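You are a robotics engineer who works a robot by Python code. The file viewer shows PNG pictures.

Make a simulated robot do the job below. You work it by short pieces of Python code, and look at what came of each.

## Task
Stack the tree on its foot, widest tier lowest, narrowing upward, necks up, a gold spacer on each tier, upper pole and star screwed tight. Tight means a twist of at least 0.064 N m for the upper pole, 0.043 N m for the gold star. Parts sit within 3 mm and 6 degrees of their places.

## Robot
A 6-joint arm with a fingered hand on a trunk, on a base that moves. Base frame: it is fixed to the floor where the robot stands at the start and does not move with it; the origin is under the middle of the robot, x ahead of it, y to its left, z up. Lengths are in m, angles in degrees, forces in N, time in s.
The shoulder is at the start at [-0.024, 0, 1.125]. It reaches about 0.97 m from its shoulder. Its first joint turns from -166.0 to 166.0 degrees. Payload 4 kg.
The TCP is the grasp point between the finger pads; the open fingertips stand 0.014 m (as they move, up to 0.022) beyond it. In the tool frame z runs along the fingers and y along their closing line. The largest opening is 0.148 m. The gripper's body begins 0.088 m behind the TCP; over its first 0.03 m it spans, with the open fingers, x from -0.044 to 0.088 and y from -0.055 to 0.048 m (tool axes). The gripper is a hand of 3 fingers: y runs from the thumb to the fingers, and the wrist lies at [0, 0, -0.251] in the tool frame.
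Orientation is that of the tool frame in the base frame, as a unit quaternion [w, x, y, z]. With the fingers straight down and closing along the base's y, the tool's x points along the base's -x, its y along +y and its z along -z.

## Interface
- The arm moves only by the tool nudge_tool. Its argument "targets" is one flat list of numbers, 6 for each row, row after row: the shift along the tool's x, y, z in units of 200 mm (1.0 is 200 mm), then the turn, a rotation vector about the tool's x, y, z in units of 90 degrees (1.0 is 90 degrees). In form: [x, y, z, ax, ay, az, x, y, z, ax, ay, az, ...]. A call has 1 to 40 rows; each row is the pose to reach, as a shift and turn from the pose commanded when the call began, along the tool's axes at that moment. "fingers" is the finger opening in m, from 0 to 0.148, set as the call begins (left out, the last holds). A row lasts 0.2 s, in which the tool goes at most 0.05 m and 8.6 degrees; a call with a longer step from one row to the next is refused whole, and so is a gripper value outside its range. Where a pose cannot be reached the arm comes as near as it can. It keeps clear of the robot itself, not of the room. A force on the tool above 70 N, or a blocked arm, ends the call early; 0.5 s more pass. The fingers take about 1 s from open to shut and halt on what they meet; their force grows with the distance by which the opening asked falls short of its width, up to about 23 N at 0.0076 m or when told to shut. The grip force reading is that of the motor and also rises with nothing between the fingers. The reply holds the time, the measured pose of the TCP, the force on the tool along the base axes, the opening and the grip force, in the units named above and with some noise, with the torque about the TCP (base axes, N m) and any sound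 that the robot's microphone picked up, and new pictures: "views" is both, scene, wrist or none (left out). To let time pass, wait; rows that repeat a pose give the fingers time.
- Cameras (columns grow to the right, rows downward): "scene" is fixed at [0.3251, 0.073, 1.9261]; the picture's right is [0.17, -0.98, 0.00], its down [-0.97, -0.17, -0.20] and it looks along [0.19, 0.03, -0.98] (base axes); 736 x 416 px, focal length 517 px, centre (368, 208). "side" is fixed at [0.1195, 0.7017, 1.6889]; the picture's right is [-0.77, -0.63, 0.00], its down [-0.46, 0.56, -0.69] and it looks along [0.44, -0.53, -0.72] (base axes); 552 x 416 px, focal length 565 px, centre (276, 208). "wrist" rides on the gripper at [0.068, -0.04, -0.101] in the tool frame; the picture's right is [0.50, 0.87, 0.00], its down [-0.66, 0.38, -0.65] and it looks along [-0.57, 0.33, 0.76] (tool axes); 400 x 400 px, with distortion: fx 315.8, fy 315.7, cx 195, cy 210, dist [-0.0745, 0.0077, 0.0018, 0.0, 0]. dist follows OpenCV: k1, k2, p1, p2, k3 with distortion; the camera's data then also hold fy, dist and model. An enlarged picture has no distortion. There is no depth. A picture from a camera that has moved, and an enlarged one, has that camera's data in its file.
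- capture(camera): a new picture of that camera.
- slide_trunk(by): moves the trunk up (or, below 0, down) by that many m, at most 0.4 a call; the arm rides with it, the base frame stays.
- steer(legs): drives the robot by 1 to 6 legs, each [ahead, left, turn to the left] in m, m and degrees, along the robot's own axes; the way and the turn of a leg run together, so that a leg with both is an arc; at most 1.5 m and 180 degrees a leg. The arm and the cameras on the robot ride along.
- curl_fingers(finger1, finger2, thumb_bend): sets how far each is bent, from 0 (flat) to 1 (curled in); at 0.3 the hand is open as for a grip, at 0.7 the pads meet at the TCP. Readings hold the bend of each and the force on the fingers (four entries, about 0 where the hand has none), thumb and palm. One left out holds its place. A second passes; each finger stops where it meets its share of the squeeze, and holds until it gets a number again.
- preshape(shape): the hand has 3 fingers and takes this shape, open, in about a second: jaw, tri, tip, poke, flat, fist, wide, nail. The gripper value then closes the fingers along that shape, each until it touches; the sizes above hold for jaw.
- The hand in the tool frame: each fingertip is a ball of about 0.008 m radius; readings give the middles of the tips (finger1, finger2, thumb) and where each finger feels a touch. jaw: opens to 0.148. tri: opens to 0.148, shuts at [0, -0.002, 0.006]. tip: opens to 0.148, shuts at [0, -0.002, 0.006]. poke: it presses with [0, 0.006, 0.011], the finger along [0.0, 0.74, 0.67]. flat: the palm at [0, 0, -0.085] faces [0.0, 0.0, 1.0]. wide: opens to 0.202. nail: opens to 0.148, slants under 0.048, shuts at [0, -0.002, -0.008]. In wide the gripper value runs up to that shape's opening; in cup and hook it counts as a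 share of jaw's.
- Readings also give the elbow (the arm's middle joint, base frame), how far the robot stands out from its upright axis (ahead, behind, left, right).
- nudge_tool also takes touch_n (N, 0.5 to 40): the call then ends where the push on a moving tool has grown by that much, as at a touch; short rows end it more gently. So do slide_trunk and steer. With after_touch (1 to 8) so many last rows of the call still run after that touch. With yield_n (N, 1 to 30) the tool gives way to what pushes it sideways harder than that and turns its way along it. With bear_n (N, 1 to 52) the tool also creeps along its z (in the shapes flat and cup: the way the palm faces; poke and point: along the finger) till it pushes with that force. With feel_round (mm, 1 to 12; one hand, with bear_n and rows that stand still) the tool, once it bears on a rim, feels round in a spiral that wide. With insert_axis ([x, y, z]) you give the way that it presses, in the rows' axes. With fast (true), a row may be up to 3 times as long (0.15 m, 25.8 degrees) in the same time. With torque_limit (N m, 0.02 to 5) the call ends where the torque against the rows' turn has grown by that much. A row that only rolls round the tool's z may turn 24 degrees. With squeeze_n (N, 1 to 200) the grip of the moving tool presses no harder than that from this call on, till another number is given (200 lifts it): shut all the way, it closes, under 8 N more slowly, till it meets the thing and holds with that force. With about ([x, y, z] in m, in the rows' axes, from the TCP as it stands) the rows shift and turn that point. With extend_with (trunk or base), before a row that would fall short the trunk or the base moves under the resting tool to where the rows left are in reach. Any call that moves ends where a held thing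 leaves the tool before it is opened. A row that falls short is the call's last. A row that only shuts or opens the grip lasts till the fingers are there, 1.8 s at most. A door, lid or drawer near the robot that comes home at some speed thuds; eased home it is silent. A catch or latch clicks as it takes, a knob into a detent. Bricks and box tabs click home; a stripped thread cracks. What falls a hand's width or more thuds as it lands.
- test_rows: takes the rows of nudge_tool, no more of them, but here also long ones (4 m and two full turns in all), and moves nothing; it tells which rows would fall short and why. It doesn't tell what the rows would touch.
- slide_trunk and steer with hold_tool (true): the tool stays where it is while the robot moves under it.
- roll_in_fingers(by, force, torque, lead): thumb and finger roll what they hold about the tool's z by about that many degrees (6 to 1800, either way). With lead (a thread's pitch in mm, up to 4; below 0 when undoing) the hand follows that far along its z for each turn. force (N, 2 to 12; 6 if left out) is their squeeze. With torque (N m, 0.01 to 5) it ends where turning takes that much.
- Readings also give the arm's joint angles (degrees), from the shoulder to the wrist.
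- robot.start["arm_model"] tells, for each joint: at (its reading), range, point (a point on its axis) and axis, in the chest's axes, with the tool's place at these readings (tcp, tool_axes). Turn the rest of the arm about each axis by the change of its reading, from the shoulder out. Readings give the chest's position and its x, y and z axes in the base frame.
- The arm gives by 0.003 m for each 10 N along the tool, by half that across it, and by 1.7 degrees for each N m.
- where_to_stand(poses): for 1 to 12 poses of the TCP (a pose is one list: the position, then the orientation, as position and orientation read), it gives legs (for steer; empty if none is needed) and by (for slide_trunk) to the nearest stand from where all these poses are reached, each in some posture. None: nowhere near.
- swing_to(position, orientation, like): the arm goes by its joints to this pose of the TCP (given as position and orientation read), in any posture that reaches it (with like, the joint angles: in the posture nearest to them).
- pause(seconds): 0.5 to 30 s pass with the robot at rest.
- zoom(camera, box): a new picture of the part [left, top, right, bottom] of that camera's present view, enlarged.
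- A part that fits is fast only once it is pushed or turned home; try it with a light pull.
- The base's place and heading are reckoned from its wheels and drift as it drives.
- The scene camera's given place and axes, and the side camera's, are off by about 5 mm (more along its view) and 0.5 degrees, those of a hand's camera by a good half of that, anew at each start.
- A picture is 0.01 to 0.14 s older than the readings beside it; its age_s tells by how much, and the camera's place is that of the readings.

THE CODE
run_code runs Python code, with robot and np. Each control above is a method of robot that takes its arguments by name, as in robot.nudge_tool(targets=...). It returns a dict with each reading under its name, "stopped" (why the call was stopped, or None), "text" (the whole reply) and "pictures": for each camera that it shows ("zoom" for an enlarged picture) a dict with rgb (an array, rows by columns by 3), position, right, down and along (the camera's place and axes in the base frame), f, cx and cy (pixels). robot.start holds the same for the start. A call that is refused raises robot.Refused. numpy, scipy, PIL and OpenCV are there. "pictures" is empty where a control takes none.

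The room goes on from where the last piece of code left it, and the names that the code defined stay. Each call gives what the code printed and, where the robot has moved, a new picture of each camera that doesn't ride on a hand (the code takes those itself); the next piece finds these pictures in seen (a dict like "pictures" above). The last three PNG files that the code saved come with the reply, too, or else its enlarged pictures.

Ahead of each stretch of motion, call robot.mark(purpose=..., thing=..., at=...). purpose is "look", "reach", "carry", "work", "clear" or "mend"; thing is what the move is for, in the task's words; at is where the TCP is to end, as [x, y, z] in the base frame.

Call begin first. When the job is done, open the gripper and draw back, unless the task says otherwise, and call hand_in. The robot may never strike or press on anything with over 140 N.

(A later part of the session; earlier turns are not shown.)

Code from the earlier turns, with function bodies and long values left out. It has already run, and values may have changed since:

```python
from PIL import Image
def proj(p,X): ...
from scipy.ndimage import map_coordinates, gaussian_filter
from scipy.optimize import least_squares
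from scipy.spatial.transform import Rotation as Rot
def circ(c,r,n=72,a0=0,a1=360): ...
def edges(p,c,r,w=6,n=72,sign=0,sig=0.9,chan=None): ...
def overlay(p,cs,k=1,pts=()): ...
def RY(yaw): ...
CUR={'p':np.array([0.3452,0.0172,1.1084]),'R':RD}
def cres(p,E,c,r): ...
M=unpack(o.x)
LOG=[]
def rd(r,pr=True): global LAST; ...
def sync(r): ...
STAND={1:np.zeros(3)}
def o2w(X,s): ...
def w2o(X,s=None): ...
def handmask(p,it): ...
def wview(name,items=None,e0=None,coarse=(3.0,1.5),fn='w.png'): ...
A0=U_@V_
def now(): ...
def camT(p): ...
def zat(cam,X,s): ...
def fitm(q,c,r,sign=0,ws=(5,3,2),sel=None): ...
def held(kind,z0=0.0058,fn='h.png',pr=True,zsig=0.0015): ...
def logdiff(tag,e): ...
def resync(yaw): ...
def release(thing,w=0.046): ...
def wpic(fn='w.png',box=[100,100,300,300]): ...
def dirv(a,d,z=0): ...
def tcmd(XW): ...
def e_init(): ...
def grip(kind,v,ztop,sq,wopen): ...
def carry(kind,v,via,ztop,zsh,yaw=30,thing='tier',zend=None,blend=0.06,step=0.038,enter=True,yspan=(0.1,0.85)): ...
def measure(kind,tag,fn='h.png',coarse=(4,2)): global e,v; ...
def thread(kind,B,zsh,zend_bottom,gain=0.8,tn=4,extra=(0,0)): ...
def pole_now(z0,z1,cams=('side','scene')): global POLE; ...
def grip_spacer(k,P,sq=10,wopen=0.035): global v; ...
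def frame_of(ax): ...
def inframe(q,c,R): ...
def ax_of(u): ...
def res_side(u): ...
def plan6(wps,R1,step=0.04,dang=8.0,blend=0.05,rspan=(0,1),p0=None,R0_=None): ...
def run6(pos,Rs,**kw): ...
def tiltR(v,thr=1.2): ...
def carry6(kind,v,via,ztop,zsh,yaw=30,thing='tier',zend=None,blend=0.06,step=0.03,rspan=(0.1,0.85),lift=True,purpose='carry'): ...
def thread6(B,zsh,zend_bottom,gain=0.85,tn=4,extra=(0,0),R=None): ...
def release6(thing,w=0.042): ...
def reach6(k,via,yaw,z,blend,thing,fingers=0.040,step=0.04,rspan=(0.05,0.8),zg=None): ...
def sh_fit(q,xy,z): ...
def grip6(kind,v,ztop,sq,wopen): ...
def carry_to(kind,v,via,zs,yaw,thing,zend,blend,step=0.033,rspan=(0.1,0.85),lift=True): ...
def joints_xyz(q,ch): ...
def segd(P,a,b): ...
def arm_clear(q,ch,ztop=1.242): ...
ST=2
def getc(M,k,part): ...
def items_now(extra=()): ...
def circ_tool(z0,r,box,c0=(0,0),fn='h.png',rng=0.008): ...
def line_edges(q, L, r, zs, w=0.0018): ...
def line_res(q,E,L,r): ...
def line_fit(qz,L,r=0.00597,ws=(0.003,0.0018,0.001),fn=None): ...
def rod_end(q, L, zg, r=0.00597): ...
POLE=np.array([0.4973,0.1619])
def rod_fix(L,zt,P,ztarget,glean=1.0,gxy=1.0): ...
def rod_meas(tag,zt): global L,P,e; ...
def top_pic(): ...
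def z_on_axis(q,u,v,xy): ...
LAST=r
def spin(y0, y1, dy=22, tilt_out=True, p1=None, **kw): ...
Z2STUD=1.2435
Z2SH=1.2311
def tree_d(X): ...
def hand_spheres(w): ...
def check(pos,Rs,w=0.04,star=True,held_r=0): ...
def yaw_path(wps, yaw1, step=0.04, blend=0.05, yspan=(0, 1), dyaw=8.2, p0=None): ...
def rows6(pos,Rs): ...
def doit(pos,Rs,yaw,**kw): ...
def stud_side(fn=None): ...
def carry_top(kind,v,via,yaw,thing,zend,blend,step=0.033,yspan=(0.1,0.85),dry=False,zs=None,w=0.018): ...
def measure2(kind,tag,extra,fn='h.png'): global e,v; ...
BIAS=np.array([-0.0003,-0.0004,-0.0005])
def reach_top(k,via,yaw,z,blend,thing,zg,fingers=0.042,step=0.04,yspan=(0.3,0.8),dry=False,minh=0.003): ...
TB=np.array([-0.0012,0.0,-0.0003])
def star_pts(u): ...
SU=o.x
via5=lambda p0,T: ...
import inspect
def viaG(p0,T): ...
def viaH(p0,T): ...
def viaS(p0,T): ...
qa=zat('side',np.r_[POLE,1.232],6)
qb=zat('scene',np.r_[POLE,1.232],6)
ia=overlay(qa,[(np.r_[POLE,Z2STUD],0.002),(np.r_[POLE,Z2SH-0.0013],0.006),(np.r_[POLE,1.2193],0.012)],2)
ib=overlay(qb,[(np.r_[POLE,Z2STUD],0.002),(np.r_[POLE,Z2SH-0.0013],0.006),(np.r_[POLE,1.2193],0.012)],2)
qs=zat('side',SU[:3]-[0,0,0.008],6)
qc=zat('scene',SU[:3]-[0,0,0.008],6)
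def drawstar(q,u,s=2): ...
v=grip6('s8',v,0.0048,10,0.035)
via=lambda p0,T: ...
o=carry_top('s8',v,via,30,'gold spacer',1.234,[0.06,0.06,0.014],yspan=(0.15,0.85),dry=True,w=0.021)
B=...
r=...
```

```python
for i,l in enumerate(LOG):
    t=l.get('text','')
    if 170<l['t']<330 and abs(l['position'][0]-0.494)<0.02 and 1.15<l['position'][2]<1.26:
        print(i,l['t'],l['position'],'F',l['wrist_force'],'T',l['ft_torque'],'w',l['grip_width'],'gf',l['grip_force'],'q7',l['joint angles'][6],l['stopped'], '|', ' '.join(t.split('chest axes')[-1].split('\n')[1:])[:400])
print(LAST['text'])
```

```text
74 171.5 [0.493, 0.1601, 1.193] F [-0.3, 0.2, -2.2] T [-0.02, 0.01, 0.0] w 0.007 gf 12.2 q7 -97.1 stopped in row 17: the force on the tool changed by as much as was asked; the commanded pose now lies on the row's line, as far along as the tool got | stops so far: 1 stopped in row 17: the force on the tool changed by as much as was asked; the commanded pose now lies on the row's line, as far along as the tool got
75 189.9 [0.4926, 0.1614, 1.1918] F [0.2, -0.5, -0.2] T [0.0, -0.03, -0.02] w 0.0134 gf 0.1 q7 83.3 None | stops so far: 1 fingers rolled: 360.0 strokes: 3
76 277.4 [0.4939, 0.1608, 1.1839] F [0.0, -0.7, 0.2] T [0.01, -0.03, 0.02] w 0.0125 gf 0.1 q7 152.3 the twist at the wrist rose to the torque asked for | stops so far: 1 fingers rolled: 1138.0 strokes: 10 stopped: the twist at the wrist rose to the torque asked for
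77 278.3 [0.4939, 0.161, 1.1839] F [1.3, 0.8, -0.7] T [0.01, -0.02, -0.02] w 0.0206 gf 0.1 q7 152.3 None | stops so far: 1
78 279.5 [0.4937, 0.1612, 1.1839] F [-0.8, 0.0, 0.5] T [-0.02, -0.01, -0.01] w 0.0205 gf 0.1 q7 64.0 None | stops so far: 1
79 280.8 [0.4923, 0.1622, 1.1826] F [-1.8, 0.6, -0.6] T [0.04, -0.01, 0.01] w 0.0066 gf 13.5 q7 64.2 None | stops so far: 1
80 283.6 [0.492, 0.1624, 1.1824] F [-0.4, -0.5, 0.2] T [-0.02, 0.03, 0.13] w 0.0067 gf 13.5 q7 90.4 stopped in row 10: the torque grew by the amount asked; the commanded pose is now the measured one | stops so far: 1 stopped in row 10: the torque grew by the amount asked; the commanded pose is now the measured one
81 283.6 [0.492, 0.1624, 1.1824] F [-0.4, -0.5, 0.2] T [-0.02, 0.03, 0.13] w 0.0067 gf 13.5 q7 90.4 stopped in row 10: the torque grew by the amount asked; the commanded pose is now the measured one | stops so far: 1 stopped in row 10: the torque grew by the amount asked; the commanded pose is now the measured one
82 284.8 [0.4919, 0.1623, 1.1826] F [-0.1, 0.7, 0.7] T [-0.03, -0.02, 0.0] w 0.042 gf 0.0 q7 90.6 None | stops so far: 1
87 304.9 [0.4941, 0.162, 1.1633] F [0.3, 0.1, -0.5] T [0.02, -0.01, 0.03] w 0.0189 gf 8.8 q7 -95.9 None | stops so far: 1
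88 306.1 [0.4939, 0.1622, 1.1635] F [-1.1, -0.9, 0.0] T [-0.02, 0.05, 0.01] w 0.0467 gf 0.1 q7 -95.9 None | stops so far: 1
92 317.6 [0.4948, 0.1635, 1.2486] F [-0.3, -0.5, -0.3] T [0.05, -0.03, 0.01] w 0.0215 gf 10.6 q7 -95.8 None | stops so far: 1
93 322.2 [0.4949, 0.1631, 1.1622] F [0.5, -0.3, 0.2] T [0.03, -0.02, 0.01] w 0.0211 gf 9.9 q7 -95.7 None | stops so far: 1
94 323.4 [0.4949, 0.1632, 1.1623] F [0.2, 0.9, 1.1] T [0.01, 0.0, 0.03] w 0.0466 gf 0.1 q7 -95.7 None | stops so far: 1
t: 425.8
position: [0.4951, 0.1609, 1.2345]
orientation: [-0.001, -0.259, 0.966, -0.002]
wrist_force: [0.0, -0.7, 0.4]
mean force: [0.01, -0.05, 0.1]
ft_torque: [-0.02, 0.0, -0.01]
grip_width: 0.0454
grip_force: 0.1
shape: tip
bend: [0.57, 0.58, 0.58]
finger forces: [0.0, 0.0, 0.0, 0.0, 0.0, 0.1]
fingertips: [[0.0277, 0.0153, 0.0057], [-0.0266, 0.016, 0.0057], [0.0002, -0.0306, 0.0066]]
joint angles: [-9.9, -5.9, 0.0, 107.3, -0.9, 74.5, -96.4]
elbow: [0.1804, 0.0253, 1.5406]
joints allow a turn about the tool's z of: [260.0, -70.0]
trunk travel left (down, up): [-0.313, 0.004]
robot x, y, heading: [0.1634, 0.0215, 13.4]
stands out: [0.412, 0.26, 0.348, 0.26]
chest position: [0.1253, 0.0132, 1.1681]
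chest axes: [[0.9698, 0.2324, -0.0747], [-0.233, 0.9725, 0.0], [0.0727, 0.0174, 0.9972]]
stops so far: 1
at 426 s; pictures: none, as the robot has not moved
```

```python
p=robot.zoom(camera='wrist',box=[165,170,235,240])['pictures']['zoom']; q=camT(p); q['fl']=gaussian_filter(q['rgb'].astype(float),(.9,.9,0))
vs=held('s8',z0=0.0048,fn=None,zsig=0.003)
zt=vs[2]-(Z2STUD-1.2293); c=np.array([vs[0],vs[1],zt])
for wd in(14,8,4,3):
    E,st=edges(q,c,0.002,wd,60,0)
    c[:2]=least_squares(lambda u:cres(q,E,np.r_[u,zt],0.002),c[:2],x_scale=1e-3,loss='cauchy',f_scale=wd/4).x
print('stud in tool',c*1000,'stud by command',CUR['p']+CUR['R'].apply(c), 'model', w2o(np.r_[POLE,Z2STUD]-TB))
STUD_C=CUR['p']+CUR['R'].apply(c)
Image.fromarray(overlay(q,[(c,0.002),(c+[0,0,0.0137],0.006),(vs[:3],0.00748)],2)).save('w.png')
e=wview('top8',items=[(k,'x') for k in('rimF','rimG','rimH')],e0=np.r_[CUR['p']+TB-now()[0],np.radians([-0.04,0.05,0.08])],coarse=(2,1),fn=None); P,Rw=logdiff('top8',e); print('stud by wview',P+Rw.apply(c))
# finer star model
def star_cloud(u,zb=0.8614):
    V=star_pts(u); pts=[]
    for f in np.linspace(0,1,4):
        F=V[0]*f+V[1]*(1-f)
        for k in range(10):
            for s in np.linspace(0,1,14)[:-1]: pts.append(F[k]*(1-s)+F[(k+1)%10]*s)
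    return np.array(pts)
SC=star_cloud(SU)
for w in(0.07,0.06,0.05,0.04,0.03,0.02):
    S=hand_spheres(w); R=RY(76.3); out=[]
    for z in np.arange(0.96,0.875,-0.006):
        X=np.r_[SU[:2],z]+R.apply(S[:,:3]); out.append((np.linalg.norm(X[:,None]-SC[None],axis=2).min(1)-S[:,3]).min())
    X=np.r_[SU[:2],0.8765]+R.apply(S[:,:3]); rot=[]
    for dy in range(0,60,5):
        Y=np.r_[SU[:2],0.8765]+RY(76.3+dy).apply(S[:,:3]); rot.append((np.linalg.norm(Y[:,None]-SC[None],axis=2).min(1)-S[:,3]).min())
    print(w,np.round(np.array(out)*1000).astype(int),'tree',np.round((tree_d(X)-S[:,3]).min()*1000),'turning',np.round(min(rot)*1000,1))
```

```text
held s8 top mm [0.9506 0.6076 5.0919] tilt [-0.0149 -0.1994] inl 0.99 [84, 67, 20]
stud in tool [ 0.5014  1.0627 -9.1081] stud by command [0.4946 0.1621 1.2436] model [0.4941 0.1616 1.2438]
top8 e mm [-2.2567  1.3628 -0.7817] deg [-0.107  -0.1263  0.0159] ['rimFx28', 'rimGx24', 'rimHx29']
top8 true-cmd mm [-1.5   0.87 -0.29] now-cmd [ 0.55 -0.32  0.53] read-cmd [-0.45 -0.55 -0.03] chest [0.1253, 0.0132, 1.1681]
stud by wview [0.4974 0.1633 1.2433]
0.07 [30 25 20 16 13 11 10 11 14 17 18 17 17 18 18] tree 39.0 turning 14.0
0.06 [27 23 18 14 10  7  6  8 10 13 13 12 12 13 16] tree 39.0 turning 12.3
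0.05 [23 21 17 12  7  4  3  4  7  9  8  7  7  9 12] tree 39.0 turning 10.5
0.04 [18 16 15 10  5  2  1  1  3  5  4  3  3  5  9] tree 39.0 turning 7.0
0.03 [14 11 10  8  3 -1 -1 -2 -1  0 -1 -1 -1  2  5] tree 39.0 turning 3.0
0.02 [10  7  5  4  2 -3 -4 -3 -4 -4 -4 -4 -3 -1  2] tree 39.0 turning -0.3
at 426 s; pictures: w.png
```

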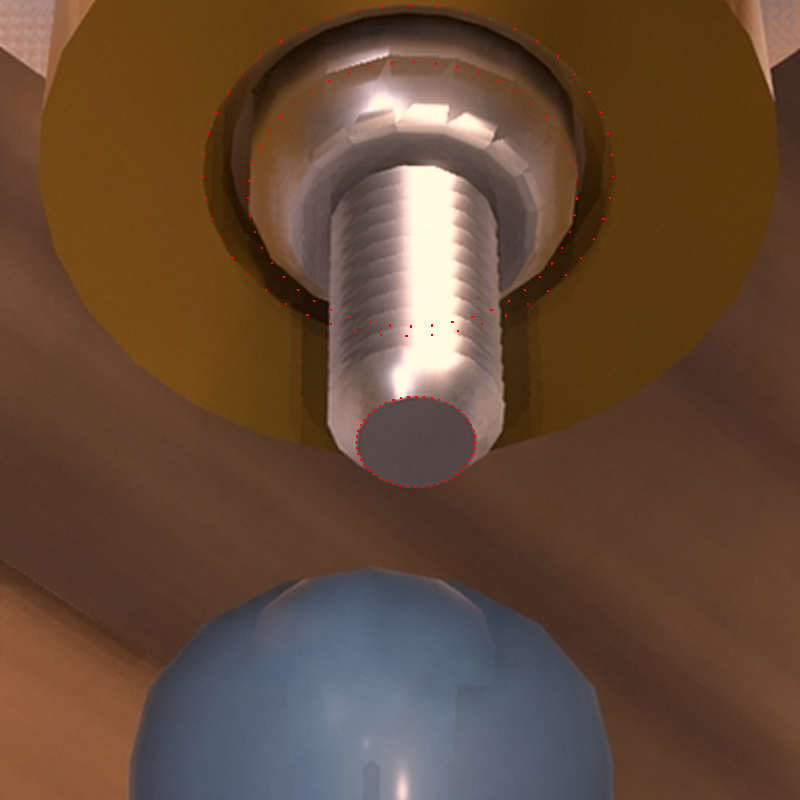

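```python
M['xy']['star']=SU[:2].copy(); STARP=np.vstack([SC,circ([SU[0],SU[1],0.8742],0.011,24)])
def viaT(p0,T): return [p0+[0,0,0.040], p0+[0,0,0.040]+dirv(-20,0.11), np.r_[T[:2]+dirv(-20,0.012)[:2],1.08], T+[0,0,0.085]]
o=reach_top('star',viaT,76.3,0.887,[0.02,0.05,0.04,0.02],'gold star',0.8765,fingers=0.066,yspan=(0.2,0.7),dry=True,step=0.034); print(np.round(o[:,2]*1000))
```

```text
arm [207 224 233 236 240 236 221 198 175 154 135 116  98  80  66  54  46  40  36  33] 
hand [16 23 21 18 24 39 49 54 55 62 69 75 76 66 59 53 48 46 41 39] 
star 8.0 q7 [ -97. -154.]
rows 20
[310. 324. 333. 329. 324. 311. 286. 256. 224. 193. 162. 130.  99.  72.  48.  32.  13.   8.  13.  14.]
at 426 s; pictures: none, as the robot has not moved
```

```python
T=tcmd(np.r_[M['xy']['star'],0.887]); p0=CUR['p'].copy()
pos,Rs=yaw_path(viaT(p0,T)+[T+[0,0,0.03]],76.3,step=0.034,blend=[0.02,0.05,0.04,0.02],yspan=(0.2,0.75))
pos+=[T+[0,0,z] for z in(0.014,0.004,0)]; Rs+=[RY(76.3)]*3
o=check(pos,Rs,w=0.066); assert o[:,0].min()>0.02 and o[:,1].min()>0.005 and o[:,2].min()>0.006
robot.mark(purpose='reach',thing='gold star',at=[float(T[0]),float(T[1]),0.877])
r=doit(pos,Rs,76.3,fingers=0.066)
p=robot.zoom(camera='wrist',box=[0,0,400,400])['pictures']['zoom']; q=camT(p)
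def star_local():
    u=SU.copy(); u[:3]=[0,0,SU[2]-0.8614]; u[3]=0; return star_pts(u)
SL=star_local()
def star_R(u):
    # star frame (z up, x along the plate) in the tool frame; u = x,y,z of the bottom, tilt x, tilt y, plate azimuth in the tool frame
    return Rot.from_rotvec([u[3],u[4],0])*Rot.from_rotvec([0,0,u[5]])*Rot.from_rotvec([np.pi,0,0])
d=CUR['R'].inv().apply(dirv(16.3,1)); US=np.r_[0,0,0.887-0.8614,0,0,np.arctan2(d[1],d[0])]; print(US)
def draw_star(q,u,s=2):
    from PIL import ImageDraw
    im=Image.fromarray(q['rgb']).resize((q['rgb'].shape[1]*s,q['rgb'].shape[0]*s),Image.BICUBIC); d=ImageDraw.Draw(im); R=star_R(u)
    X=np.vstack([SL.reshape(-1,3),circ([0,0,0],0.011,36),circ([0,0,0.0128],0.011,36)])
    for x,y in (proj(q,u[:3]+R.apply(X))+.5)*s: d.ellipse([x-1.2,y-1.2,x+1.2,y+1.2],fill=(255,0,0))
    return np.array(im)
Image.fromarray(draw_star(q,US,3)).save('w.png')
```

```text
arm [207 224 233 236 240 236 219 197 174 153 134 116  98  82  68  56  48  43  39  36  34  33] 
hand [16 23 21 18 25 40 49 55 56 62 70 75 76 67 61 54 50 46 46 41 39 39] 
star 8.0 q7 [ -97. -154.]
t 430.6 p [0.6405 0.1273 0.8867] yaw/tilt [75.94  0.07  0.09] cmd [0.6405 0.1287 0.8875] F [-0.7, -0.1, -0.8] T [0.03, -0.01, 0.02] w 0.0652 gf 0.0  
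[ 0.      0.      0.0256  0.      0.     -2.0944]
at 431 s; pictures: scene, side, w.png
```

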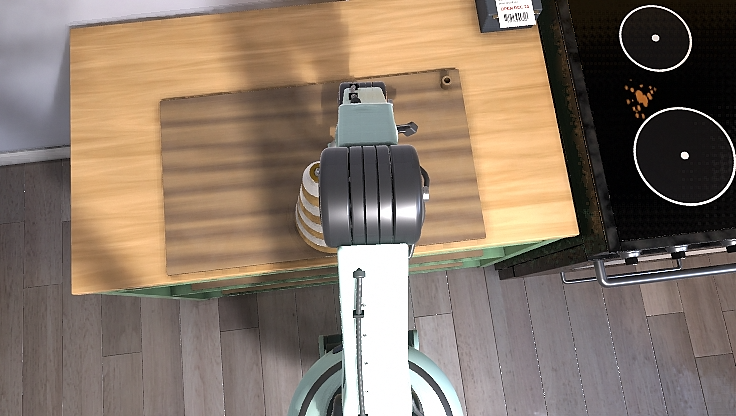

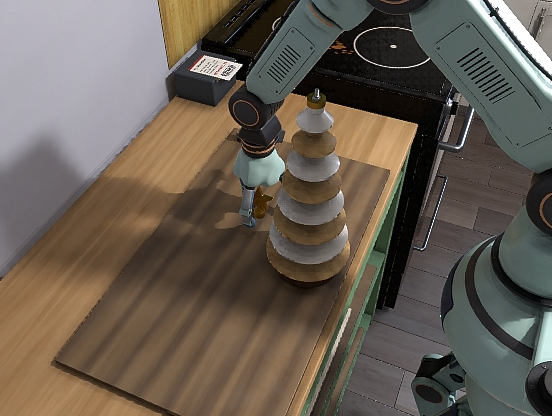

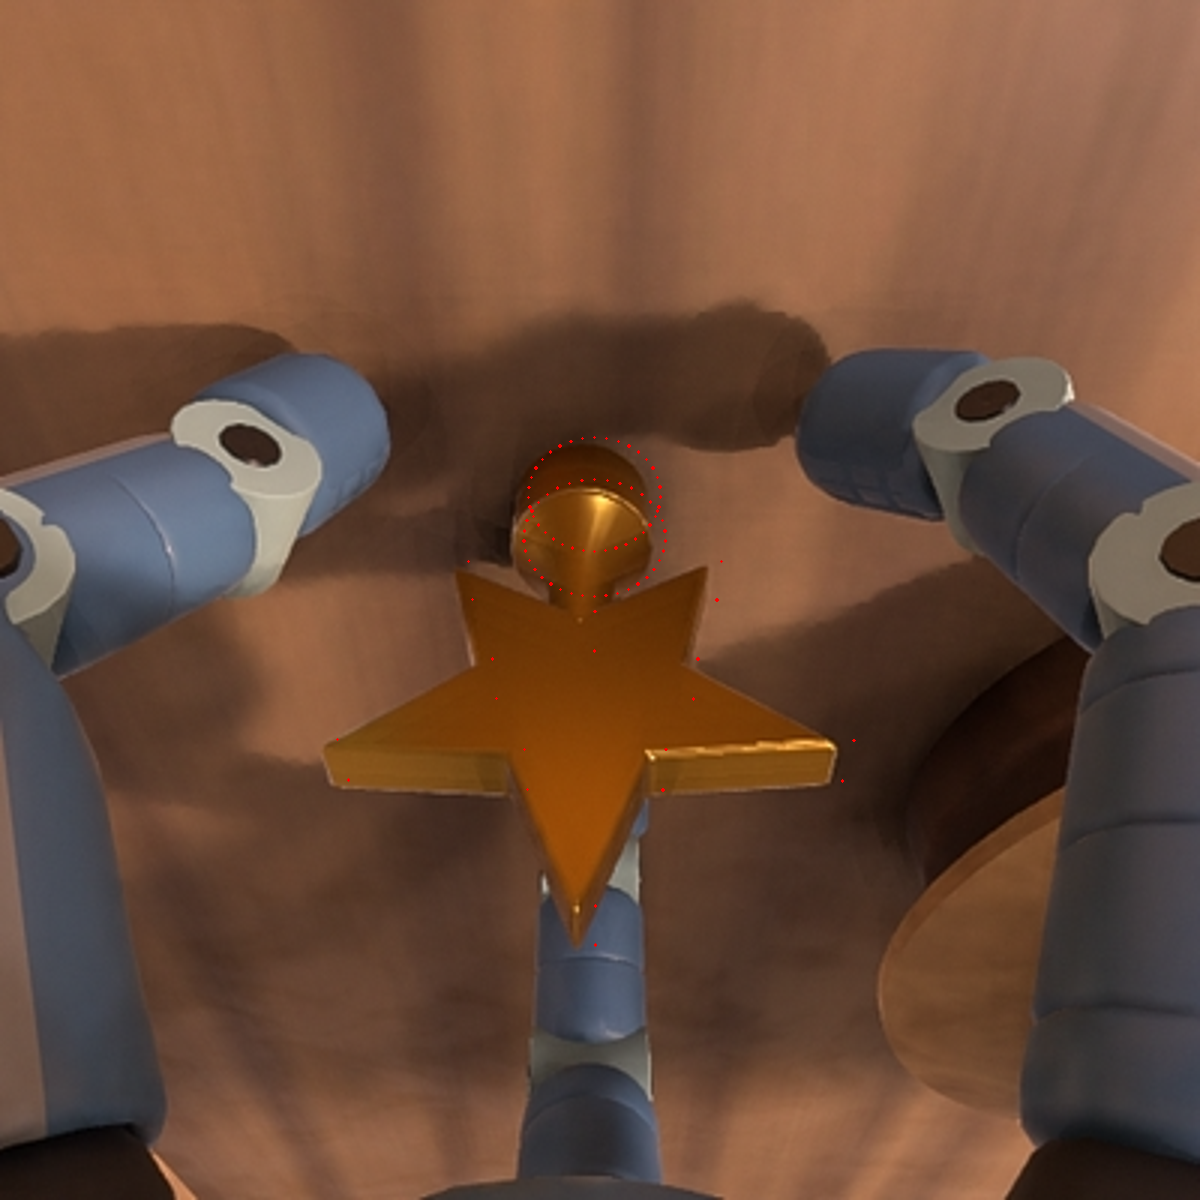

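```python
from scipy.ndimage import map_coordinates
SH=np.array([0.0482,0.0311,0.0137,0.0035,0.011,0.0128])  # centre height, R, r, half thickness, base radius, base height
def star_curves(u,sh):
    # sample points and tangents (tool frame) of the edges that the wrist camera sees; group 0 plate, 1 base
    R=star_R(u); cam=R.inv().apply(CAMP-u[:3]); V=star_pts(np.r_[0,0,sh[0],0,sh[1],sh[2],sh[3]])
    fr=0 if cam[1]>0 else 1; P=[];Tn=[];G=[]
    for k in range(10):
        a,b=V[fr][k],V[fr][(k+1)%10]; a2,b2=V[1-fr][k],V[1-fr][(k+1)%10]
        use=VIS[k]
        for s in np.linspace(.15,.85,8):
            if use==0: P.append(a*(1-s)+b*s); Tn.append(b-a); G.append(0)
            elif use==1: P.append(a2*(1-s)+b2*s); Tn.append(b-a); G.append(0)
    a0=np.arctan2(cam[1],cam[0]) if A0 is None else A0
    for z,span in((0,65),(sh[5],80)):
        for a in a0+np.radians(np.linspace(-span,span,26)):
            P.append([sh[4]*np.cos(a),sh[4]*np.sin(a),z]); Tn.append([-np.sin(a),np.cos(a),0]); G.append(1)
    Tn=np.array(Tn); Tn/=np.linalg.norm(Tn,axis=1)[:,None]
    return u[:3]+R.apply(np.array(P)),R.apply(Tn),np.array(G)
def set_vis(u,sh):
    global VIS,A0
    R=star_R(u); cam=R.inv().apply(CAMP-u[:3]); V=star_pts(np.r_[0,0,sh[0],0,sh[1],sh[2],sh[3]]); VIS=[]; A0=np.arctan2(cam[1],cam[0])
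    for k in range(10):
        a,b=V[0][k],V[0][(k+1)%10]; t=b-a; n=np.array([-t[2],0,t[0]]); n/=np.linalg.norm(n); m=(a+b)/2; m[1]=0
        dv=(cam-m)/np.linalg.norm(cam-m); VIS.append(1 if n@dv>0 else 0)
def star_fit(u0,sh0=None,free_shape=False,sig=(.004,.004,.004,.06,.06,.1),fn='w.png',ws=(7,4,2.5,1.5,1.0,1.0),boxes=None):
    global CAMP
    sh=(SH if sh0 is None else sh0).copy(); u=np.array(u0,float)
    qf=camT(robot.zoom(camera='wrist',box=[0,0,400,400])['pictures']['zoom']); CAMP=qf['position']; set_vis(u,sh)
    X,_,G=star_curves(u,sh); qs=[]
    for g in(0,1):
        U=proj(qf,X[G==g]); c=(U.min(0)+U.max(0))/2; h=max(36,(U.max(0)-U.min(0)).max()/2*1.2+10); c=np.clip(c,h,400-h)
        q=camT(robot.zoom(camera='wrist',box=[float(c[0]-h),float(c[1]-h),float(c[0]+h),float(c[1]+h)])['pictures']['zoom']); q['fl']=gaussian_filter(q['rgb'].astype(float),(.9,.9,0)); q['mask']=handmask(q,2); qs.append(q)
    def pn(u,sh):
        X,Tn,G=star_curves(u,sh); U=np.zeros((len(X),2)); N=U.copy()
        for g,q in enumerate(qs):
            m=G==g; a=proj(q,X[m]); t=proj(q,X[m]+1e-4*Tn[m])-a; t/=np.linalg.norm(t,axis=1)[:,None]; U[m]=a; N[m]=np.c_[-t[:,1],t[:,0]]
        return U,N,G
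    for wd in ws:
        U,N,G=pn(u,sh); E=U.copy(); ok=np.zeros(len(U),bool)
        for i in range(len(U)):
            q=qs[G[i]]; w=max(2,wd*q['f']/316*(1 if G[i]==0 else .6)); s=np.arange(-w-1,w+1.01,.25); Y=U[i]+s[:,None]*N[i]
            if Y.min()<1 or Y.max()>398: continue
            pr=np.array([map_coordinates(q['fl'][:,:,k],[Y[:,1],Y[:,0]],order=1) for k in range(3)])
            g=np.linalg.norm(pr[:,8:]-pr[:,:-8],axis=0); j=g.argmax()
            if 0<j<len(g)-1 and g[j]>8:
                E[i]=Y[j+4]; ok[i]=not(G[i]==1 and q['mask'][int(E[i,1]),int(E[i,0])])
        def f(x):
            s_=x[6:] if free_shape else sh; U2,N2,_=pn(x[:6],s_)
            return np.concatenate([((U2-E)*N2).sum(1)[ok],(x[:6]-u0)/sig]+([(s_-SH)/[.0004,.0002,.0005,.0002,.0002,.0004]] if free_shape else []))
        o=least_squares(f,np.r_[u,sh] if free_shape else u,x_scale=1e-3,loss='cauchy',f_scale=max(.5,wd/2)); u=o.x[:6]
        if free_shape: sh=o.x[6:]
    res=o.fun[:ok.sum()]; cov=np.linalg.inv(o.jac.T@o.jac)*0.25
    print('star bottom mm',np.round(u[:3]*1000,2),'tilt',np.round(np.degrees(u[3:5]),2),'az',round(np.degrees(u[5]),1),'inl',[int((abs(res[G[ok]==g])<1).sum()) for g in(0,1)],'of',[int((G==g).sum()) for g in(0,1)],'sd',np.round(np.sqrt(np.diag(cov))[:6]*[1e3,1e3,1e3,57,57,57],2),np.round(sh*1000,2) if free_shape else '')
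    if fn:
        from PIL import ImageDraw
        U,N,G=pn(u,sh); ims=[]
        for g,q in enumerate(qs):
            im=Image.fromarray(q['rgb']).resize((700,700),Image.BICUBIC); d=ImageDraw.Draw(im)
            for x,y in (U[G==g]+.5)*1.75: d.ellipse([x-1,y-1,x+1,y+1],fill=(0,255,0))
            ims.append(np.array(im))
        Image.fromarray(np.hstack(ims)).save(fn)
    return (u,sh) if free_shape else u
u0=US.copy(); u0[:2]=[-0.0012,-0.0015]
u1=star_fit(u0,sig=(.004,.004,.002,.005,.005,.05),fn=None)
u2,sh2=star_fit(u1*[1,1,1,0,0,1],free_shape=True,sig=(.004,.004,.002,.003,.003,.05),ws=(2.5,1.5,1,1))
```

```text
star bottom mm [-1.62 -1.28 24.33] tilt [-0.44 -0.86] az -120.6 inl [53, 21] of [80, 52] sd [0.06 0.04 0.14 0.08 0.09 0.15] 
star bottom mm [-1.1  -1.53 23.61] tilt [ 0.02 -0.04] az -120.7 inl [67, 31] of [80, 52] sd [0.43 0.24 0.78 0.05 0.09 0.13] [47.2  31.15 13.67  3.57 10.9  13.09]
at 431 s; pictures: w.png
```

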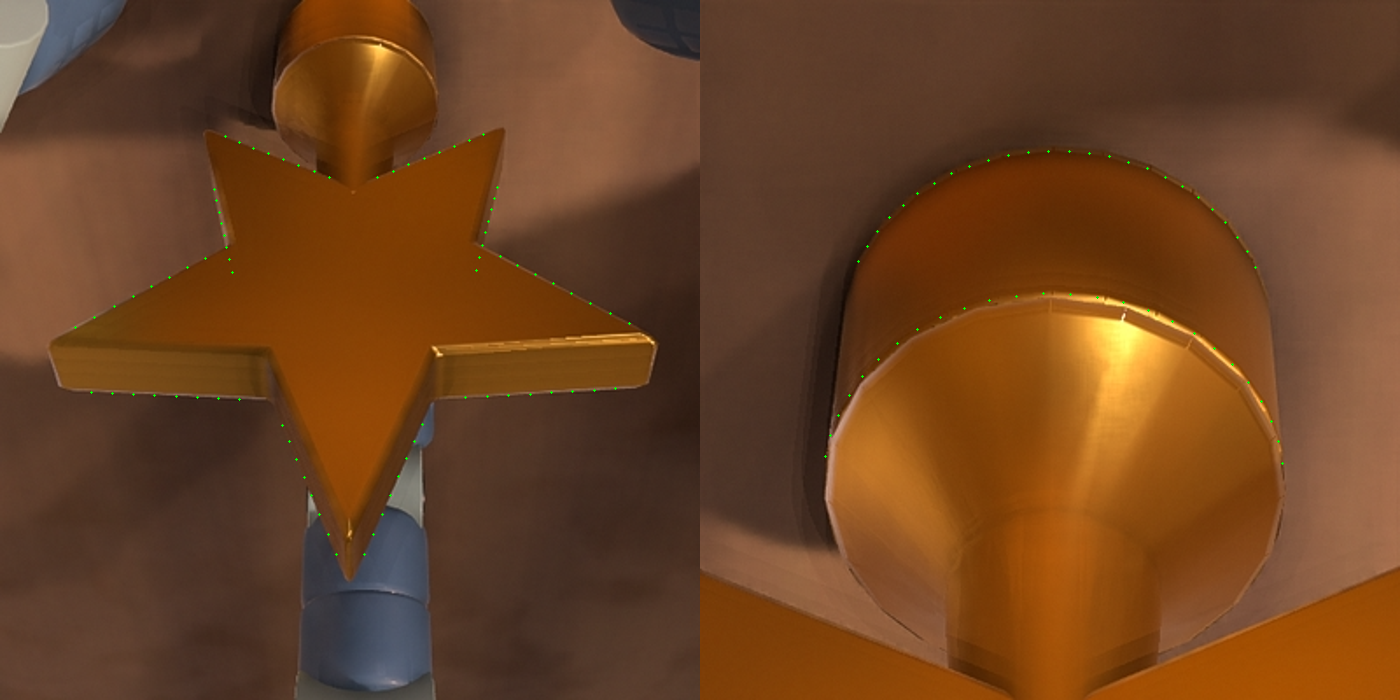

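```python
src=inspect.getsource(star_fit).replace('[.0004,.0002,.0005,.0002,.0002,.0004]','[.001,.001,.001,.0003,.0005,.001]'); exec(src)
for z in(0.0245,0.0255):
    u3,sh3=star_fit(np.r_[u2[:2]+(z-u2[2])*np.array([-.55,.32]),z,0,0,u2[5]],sh0=sh2*(1+(z-u2[2])/0.125),free_shape=True,sig=(.004,.004,.00001,.002,.002,.05),ws=(1.5,1,1),fn=None)
    print('  star by command',o2w(CUR['p'],STAND[ST])+BIAS+CUR['R'].apply(u3[:3]),SU[:2])
print(LAST['fingertips'])
qs_=zat('side',SU[:3]-[0,0,0.02],6); Image.fromarray(qs_['rgb']).resize((1104,832)).save('t.png')
```

```text
star bottom mm [-1.29 -1.36 24.5 ] tilt [-0.03  0.  ] az -120.8 inl [67, 29] of [80, 52] sd [0.05 0.03 0.   0.05 0.05 0.11] [47.81 31.23 13.77  3.57 10.84 13.46]
  star by command [0.646  0.1285 0.8625] [0.6444 0.1275]
star bottom mm [-2.1  -0.98 25.5 ] tilt [-0.01  0.02] az -120.7 inl [68, 33] of [80, 52] sd [0.07 0.04 0.   0.04 0.06 0.12] [47.92 31.66 13.98  3.56 11.03 13.3 ]
  star by command [0.6458 0.1293 0.8615] [0.6444 0.1275]
[[0.0355, 0.0205, 0.0061], [-0.0351, 0.0211, 0.0061], [0.0002, -0.0409, 0.0057]]
at 431 s; pictures: t.png
```

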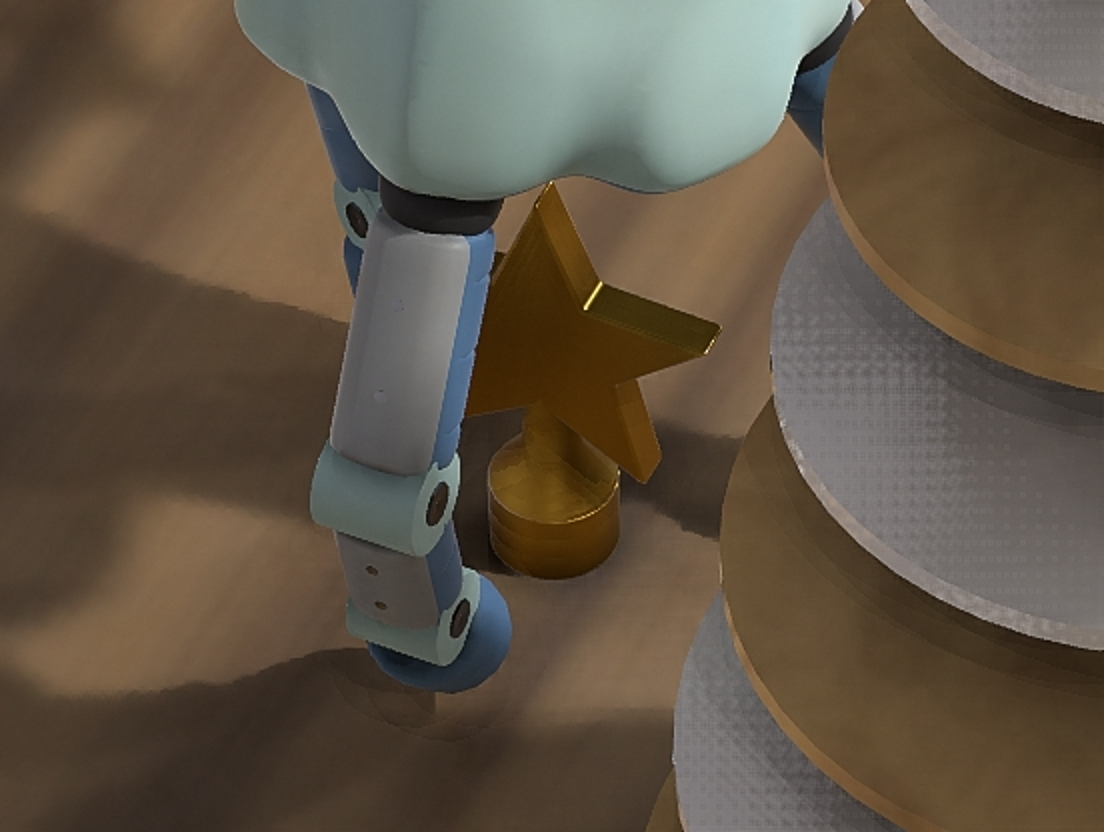

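```python
SH=np.array([0.0479,0.0316,0.01395,0.00356,0.011,0.0133])
R=CUR['R']; T=CUR['p']+R.apply([-0.0018,-0.0011,0.0253-0.0163])
r=run6([T+R.apply([0,0,-0.003]),T],[R]*2,fingers=0.044)
u4=star_fit(np.r_[0,0,0.0163,0,0,u3[5]],sig=(.003,.003,.001,.004,.004,.03),ws=(4,2.5,1.5,1,1))
print(r['fingertips'],r['finger forces'])
```

```text
t 431.5 p [0.641  0.1286 0.8786] yaw/tilt [75.94 -0.02  0.16] cmd [0.642  0.1301 0.8785] F [-0.2, 0.2, 0.7] T [0.01, 0.01, 0.02] w 0.0452 gf 0.1  
star bottom mm [ 0.4  -0.05 16.35] tilt [-0.07 -0.06] az -120.6 inl [64, 28] of [80, 52] sd [0.04 0.04 0.1  0.06 0.09 0.14] 
[[0.0253, 0.0156, 0.0058], [-0.0271, 0.0161, 0.0058], [0.0004, -0.0303, 0.0054]] [0.0, 0.0, 0.0, 0.0, 0.0, 0.0]
at 431 s; pictures: scene, side, w.png
```

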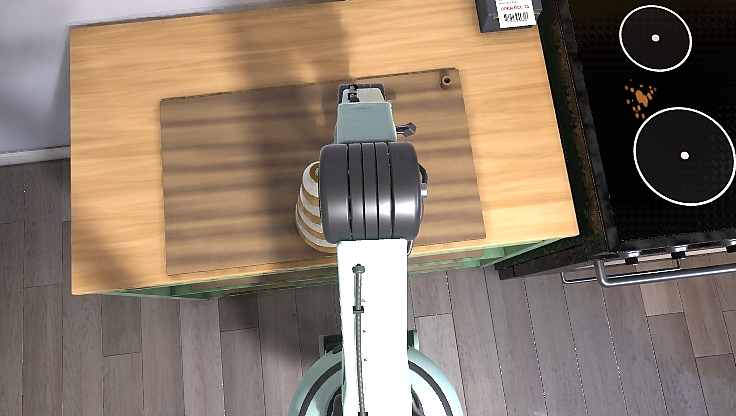

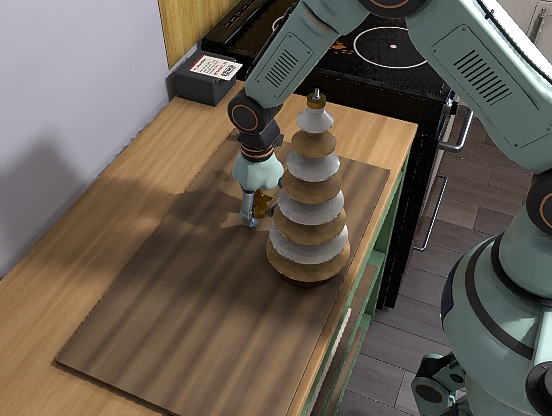

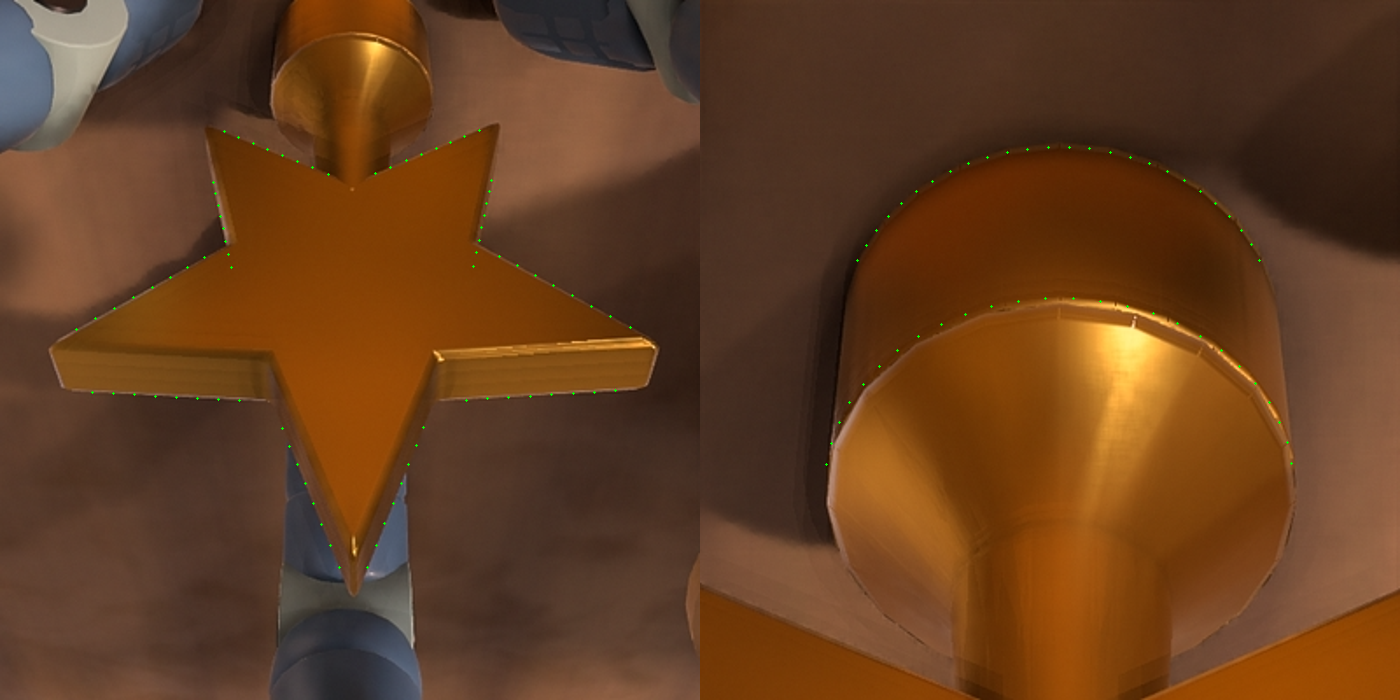

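```python
R=CUR['R']; T=CUR['p']+R.apply([0.0003,0,0.0011])
r=run6([T]*4,[R]*4,fingers=0.0,squeeze_n=10)
print({k:r[k] for k in('finger forces','fingertips','touch','mean force') if k in r})
u5=star_fit(np.r_[0,0,0.0152,0,0,u4[5]],sig=(.003,.003,.001,.03,.03,.05),ws=(4,2.5,1.5,1,1))
p=robot.zoom(camera='wrist',box=[0,0,400,400])['pictures']['zoom']; Image.fromarray(draw_star(camT(p),u5,2)).save('h.png')
```

```text
t 432.8 p [0.6411 0.1287 0.8781] yaw/tilt [75.94 -0.02  0.16] cmd [0.642  0.1299 0.8774] F [0.5, 1.1, 2.9] T [0.05, -0.02, 0.01] w 0.0169 gf 1.4  
{'finger forces': [0.6, 3.1, 0.0, 0.1, 0.6, 0.0], 'fingertips': [[0.0162, 0.01, 0.0061], [-0.017, 0.0085, 0.0054], [-0.0003, -0.0159, 0.0061]], 'touch': [[0.0099, 0.0057, 0.0059], [-0.0134, 0.0095, 0.0141], [0.002, -0.0093, 0.0057]], 'mean force': [-0.18, 0.02, 0.57]}
star bottom mm [-0.13  1.47 16.51] tilt [0.47 0.89] az -121.2 inl [61, 30] of [80, 52] sd [0.05 0.05 0.12 0.06 0.11 0.15]
at 433 s; pictures: scene, side, w.png, h.png
```

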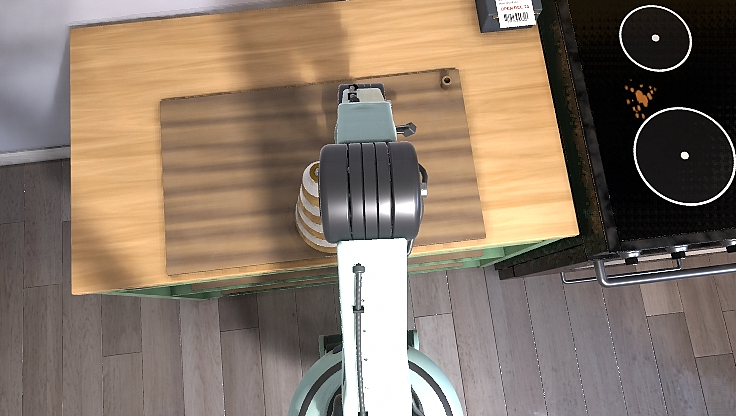

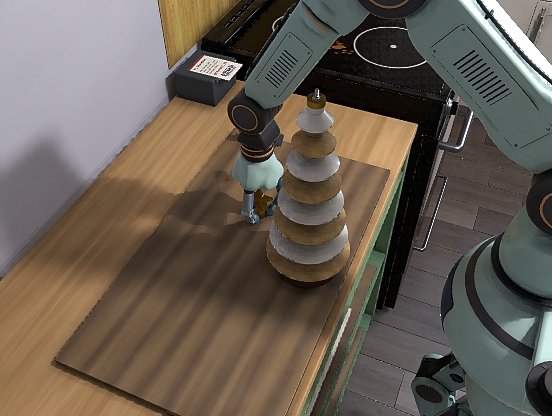

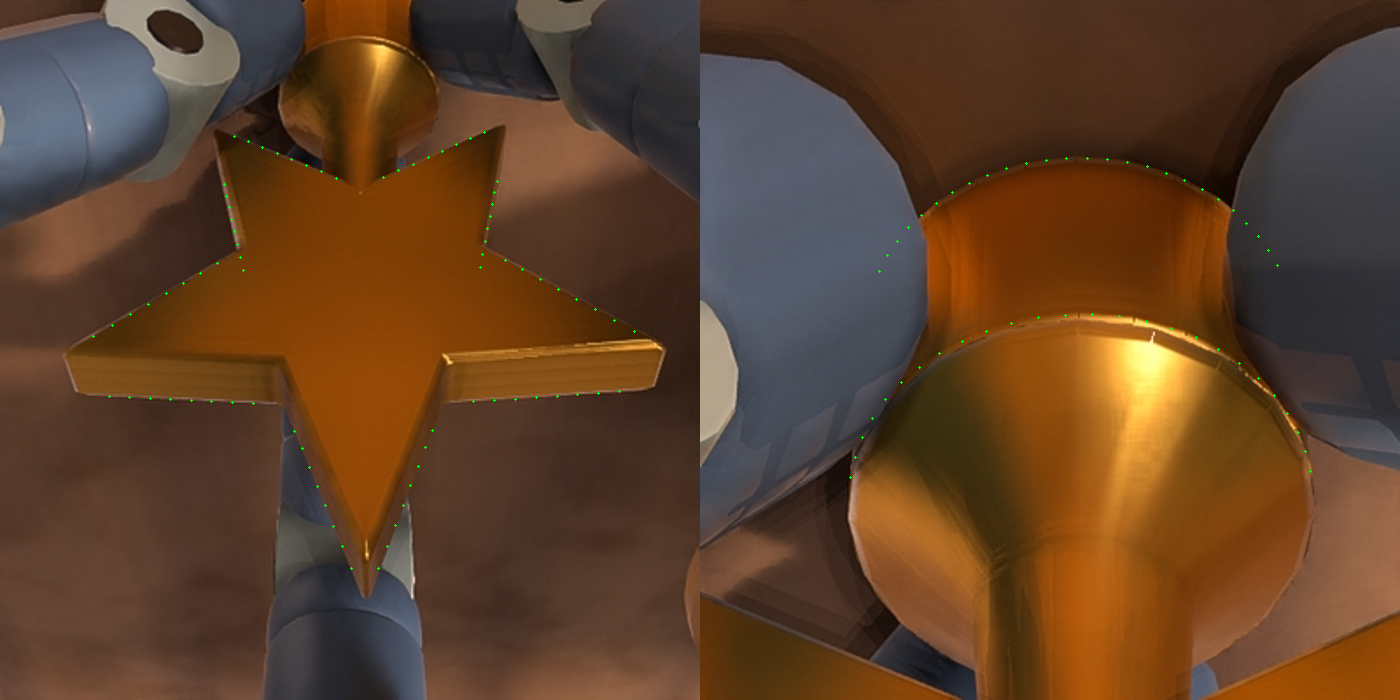

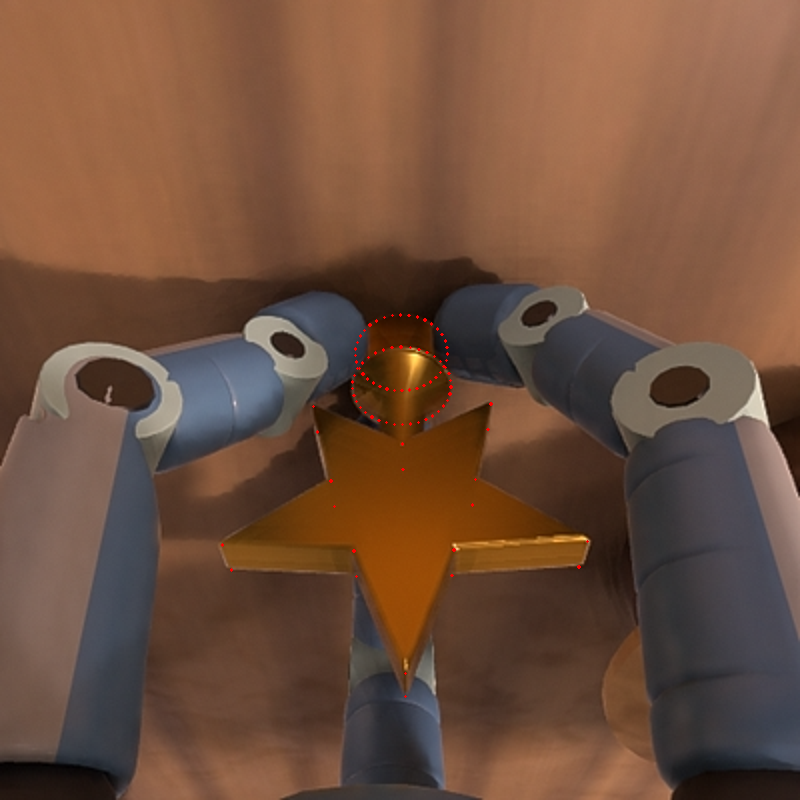

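```python
c_=robot.capture(camera='wrist'); print(c_.keys()); print(c_['text'][:900])
print(r['text'])
Image.fromarray(zat('side',SU[:3]-[0,0,0.03],6)['rgb']).resize((1104,832)).save('t.png')
```

```text
dict_keys(['stopped', 'text', 'taken', 'pictures'])
taken
t: 432.8
position: [0.6411, 0.1287, 0.8781]
orientation: [0.001, -0.615, 0.788, 0.001]
wrist_force: [0.5, 1.1, 2.9]
mean force: [-0.18, 0.02, 0.57]
ft_torque: [0.05, -0.02, 0.01]
grip_width: 0.0169
grip_force: 1.4
shape: tip
bend: [0.64, 0.64, 0.66]
finger forces: [0.6, 3.1, 0.0, 0.1, 0.6, 0.0]
fingertips: [[0.0162, 0.01, 0.0061], [-0.017, 0.0085, 0.0054], [-0.0003, -0.0159, 0.0061]]
touch: [[0.0099, 0.0057, 0.0059], [-0.0134, 0.0095, 0.0141], [0.002, -0.0093, 0.0057]]
joint angles: [0.8, 40.3, 0.0, 104.7, 0.2, 30.6, -153.3]
elbow: [0.4351, 0.0817, 1.4085]
joints allow a turn about the tool's z of: [320.0, -20.0]
trunk travel left (down, up): [-0.313, 0.004]
robot x, y, heading: [0.1634, 0.0215, 13.4]
stands out: [0.549, 0.26, 0.348, 0.26]
chest position: [0.1252, 0.0131, 1.1681]
chest axes: [[0.9697, 0.2324, -0.0746], [-0.2331, 0.9725, 0.0], [0.0725, 0.0174, 0.9972]]
stops so far: 1
at 433 s; pictures: t.png
```

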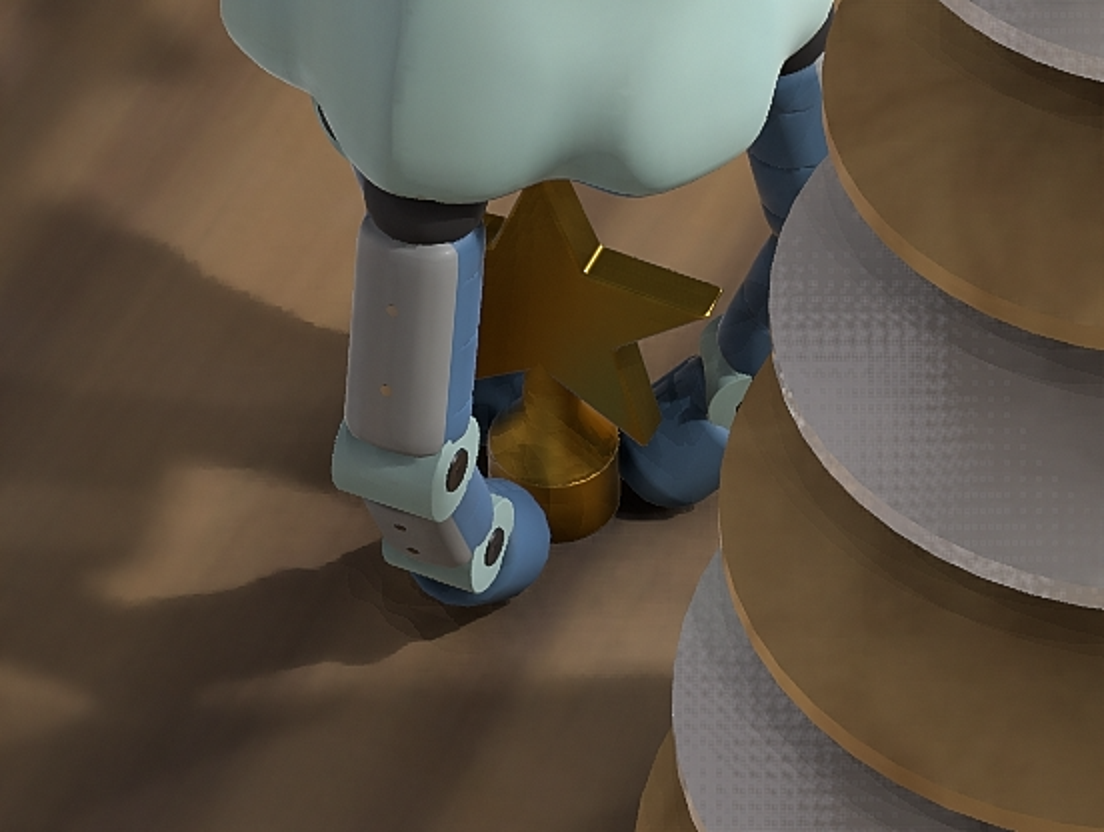

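```python
r=rd(robot.pause(seconds=0.5))
print({k:r[k] for k in('finger forces','fingertips','touch','mean force') if k in r})
u5=star_fit(u5,sig=(.003,.003,.002,.03,.03,.05),ws=(3,2.5,1.5,1,1))
```

```text
t 433.3 p [0.6408 0.1298 0.8767] yaw/tilt [75.94  0.07  0.09] cmd [0.642  0.1299 0.8774] F [0.4, 0.8, 0.8] T [-0.04, 0.0, 0.0] w 0.0163 gf 9.1  
{'finger forces': [9.2, 7.1, 0.0, 0.0, 8.5, 0.0], 'fingertips': [[0.0151, 0.0091, 0.0059], [-0.0145, 0.0077, 0.0049], [0.0006, -0.014, 0.0058]], 'touch': [[0.0112, 0.0067, 0.0058], [-0.0075, 0.0073, 0.0052], [0.0008, -0.009, 0.0046]], 'mean force': [-0.04, 0.62, 0.55]}
star bottom mm [ 0.85  1.49 15.52] tilt [ 0.09 -0.1 ] az -123.9 inl [64, 24] of [80, 52] sd [0.05 0.05 0.1  0.06 0.08 0.13]
at 433 s; pictures: scene, side, w.png
```

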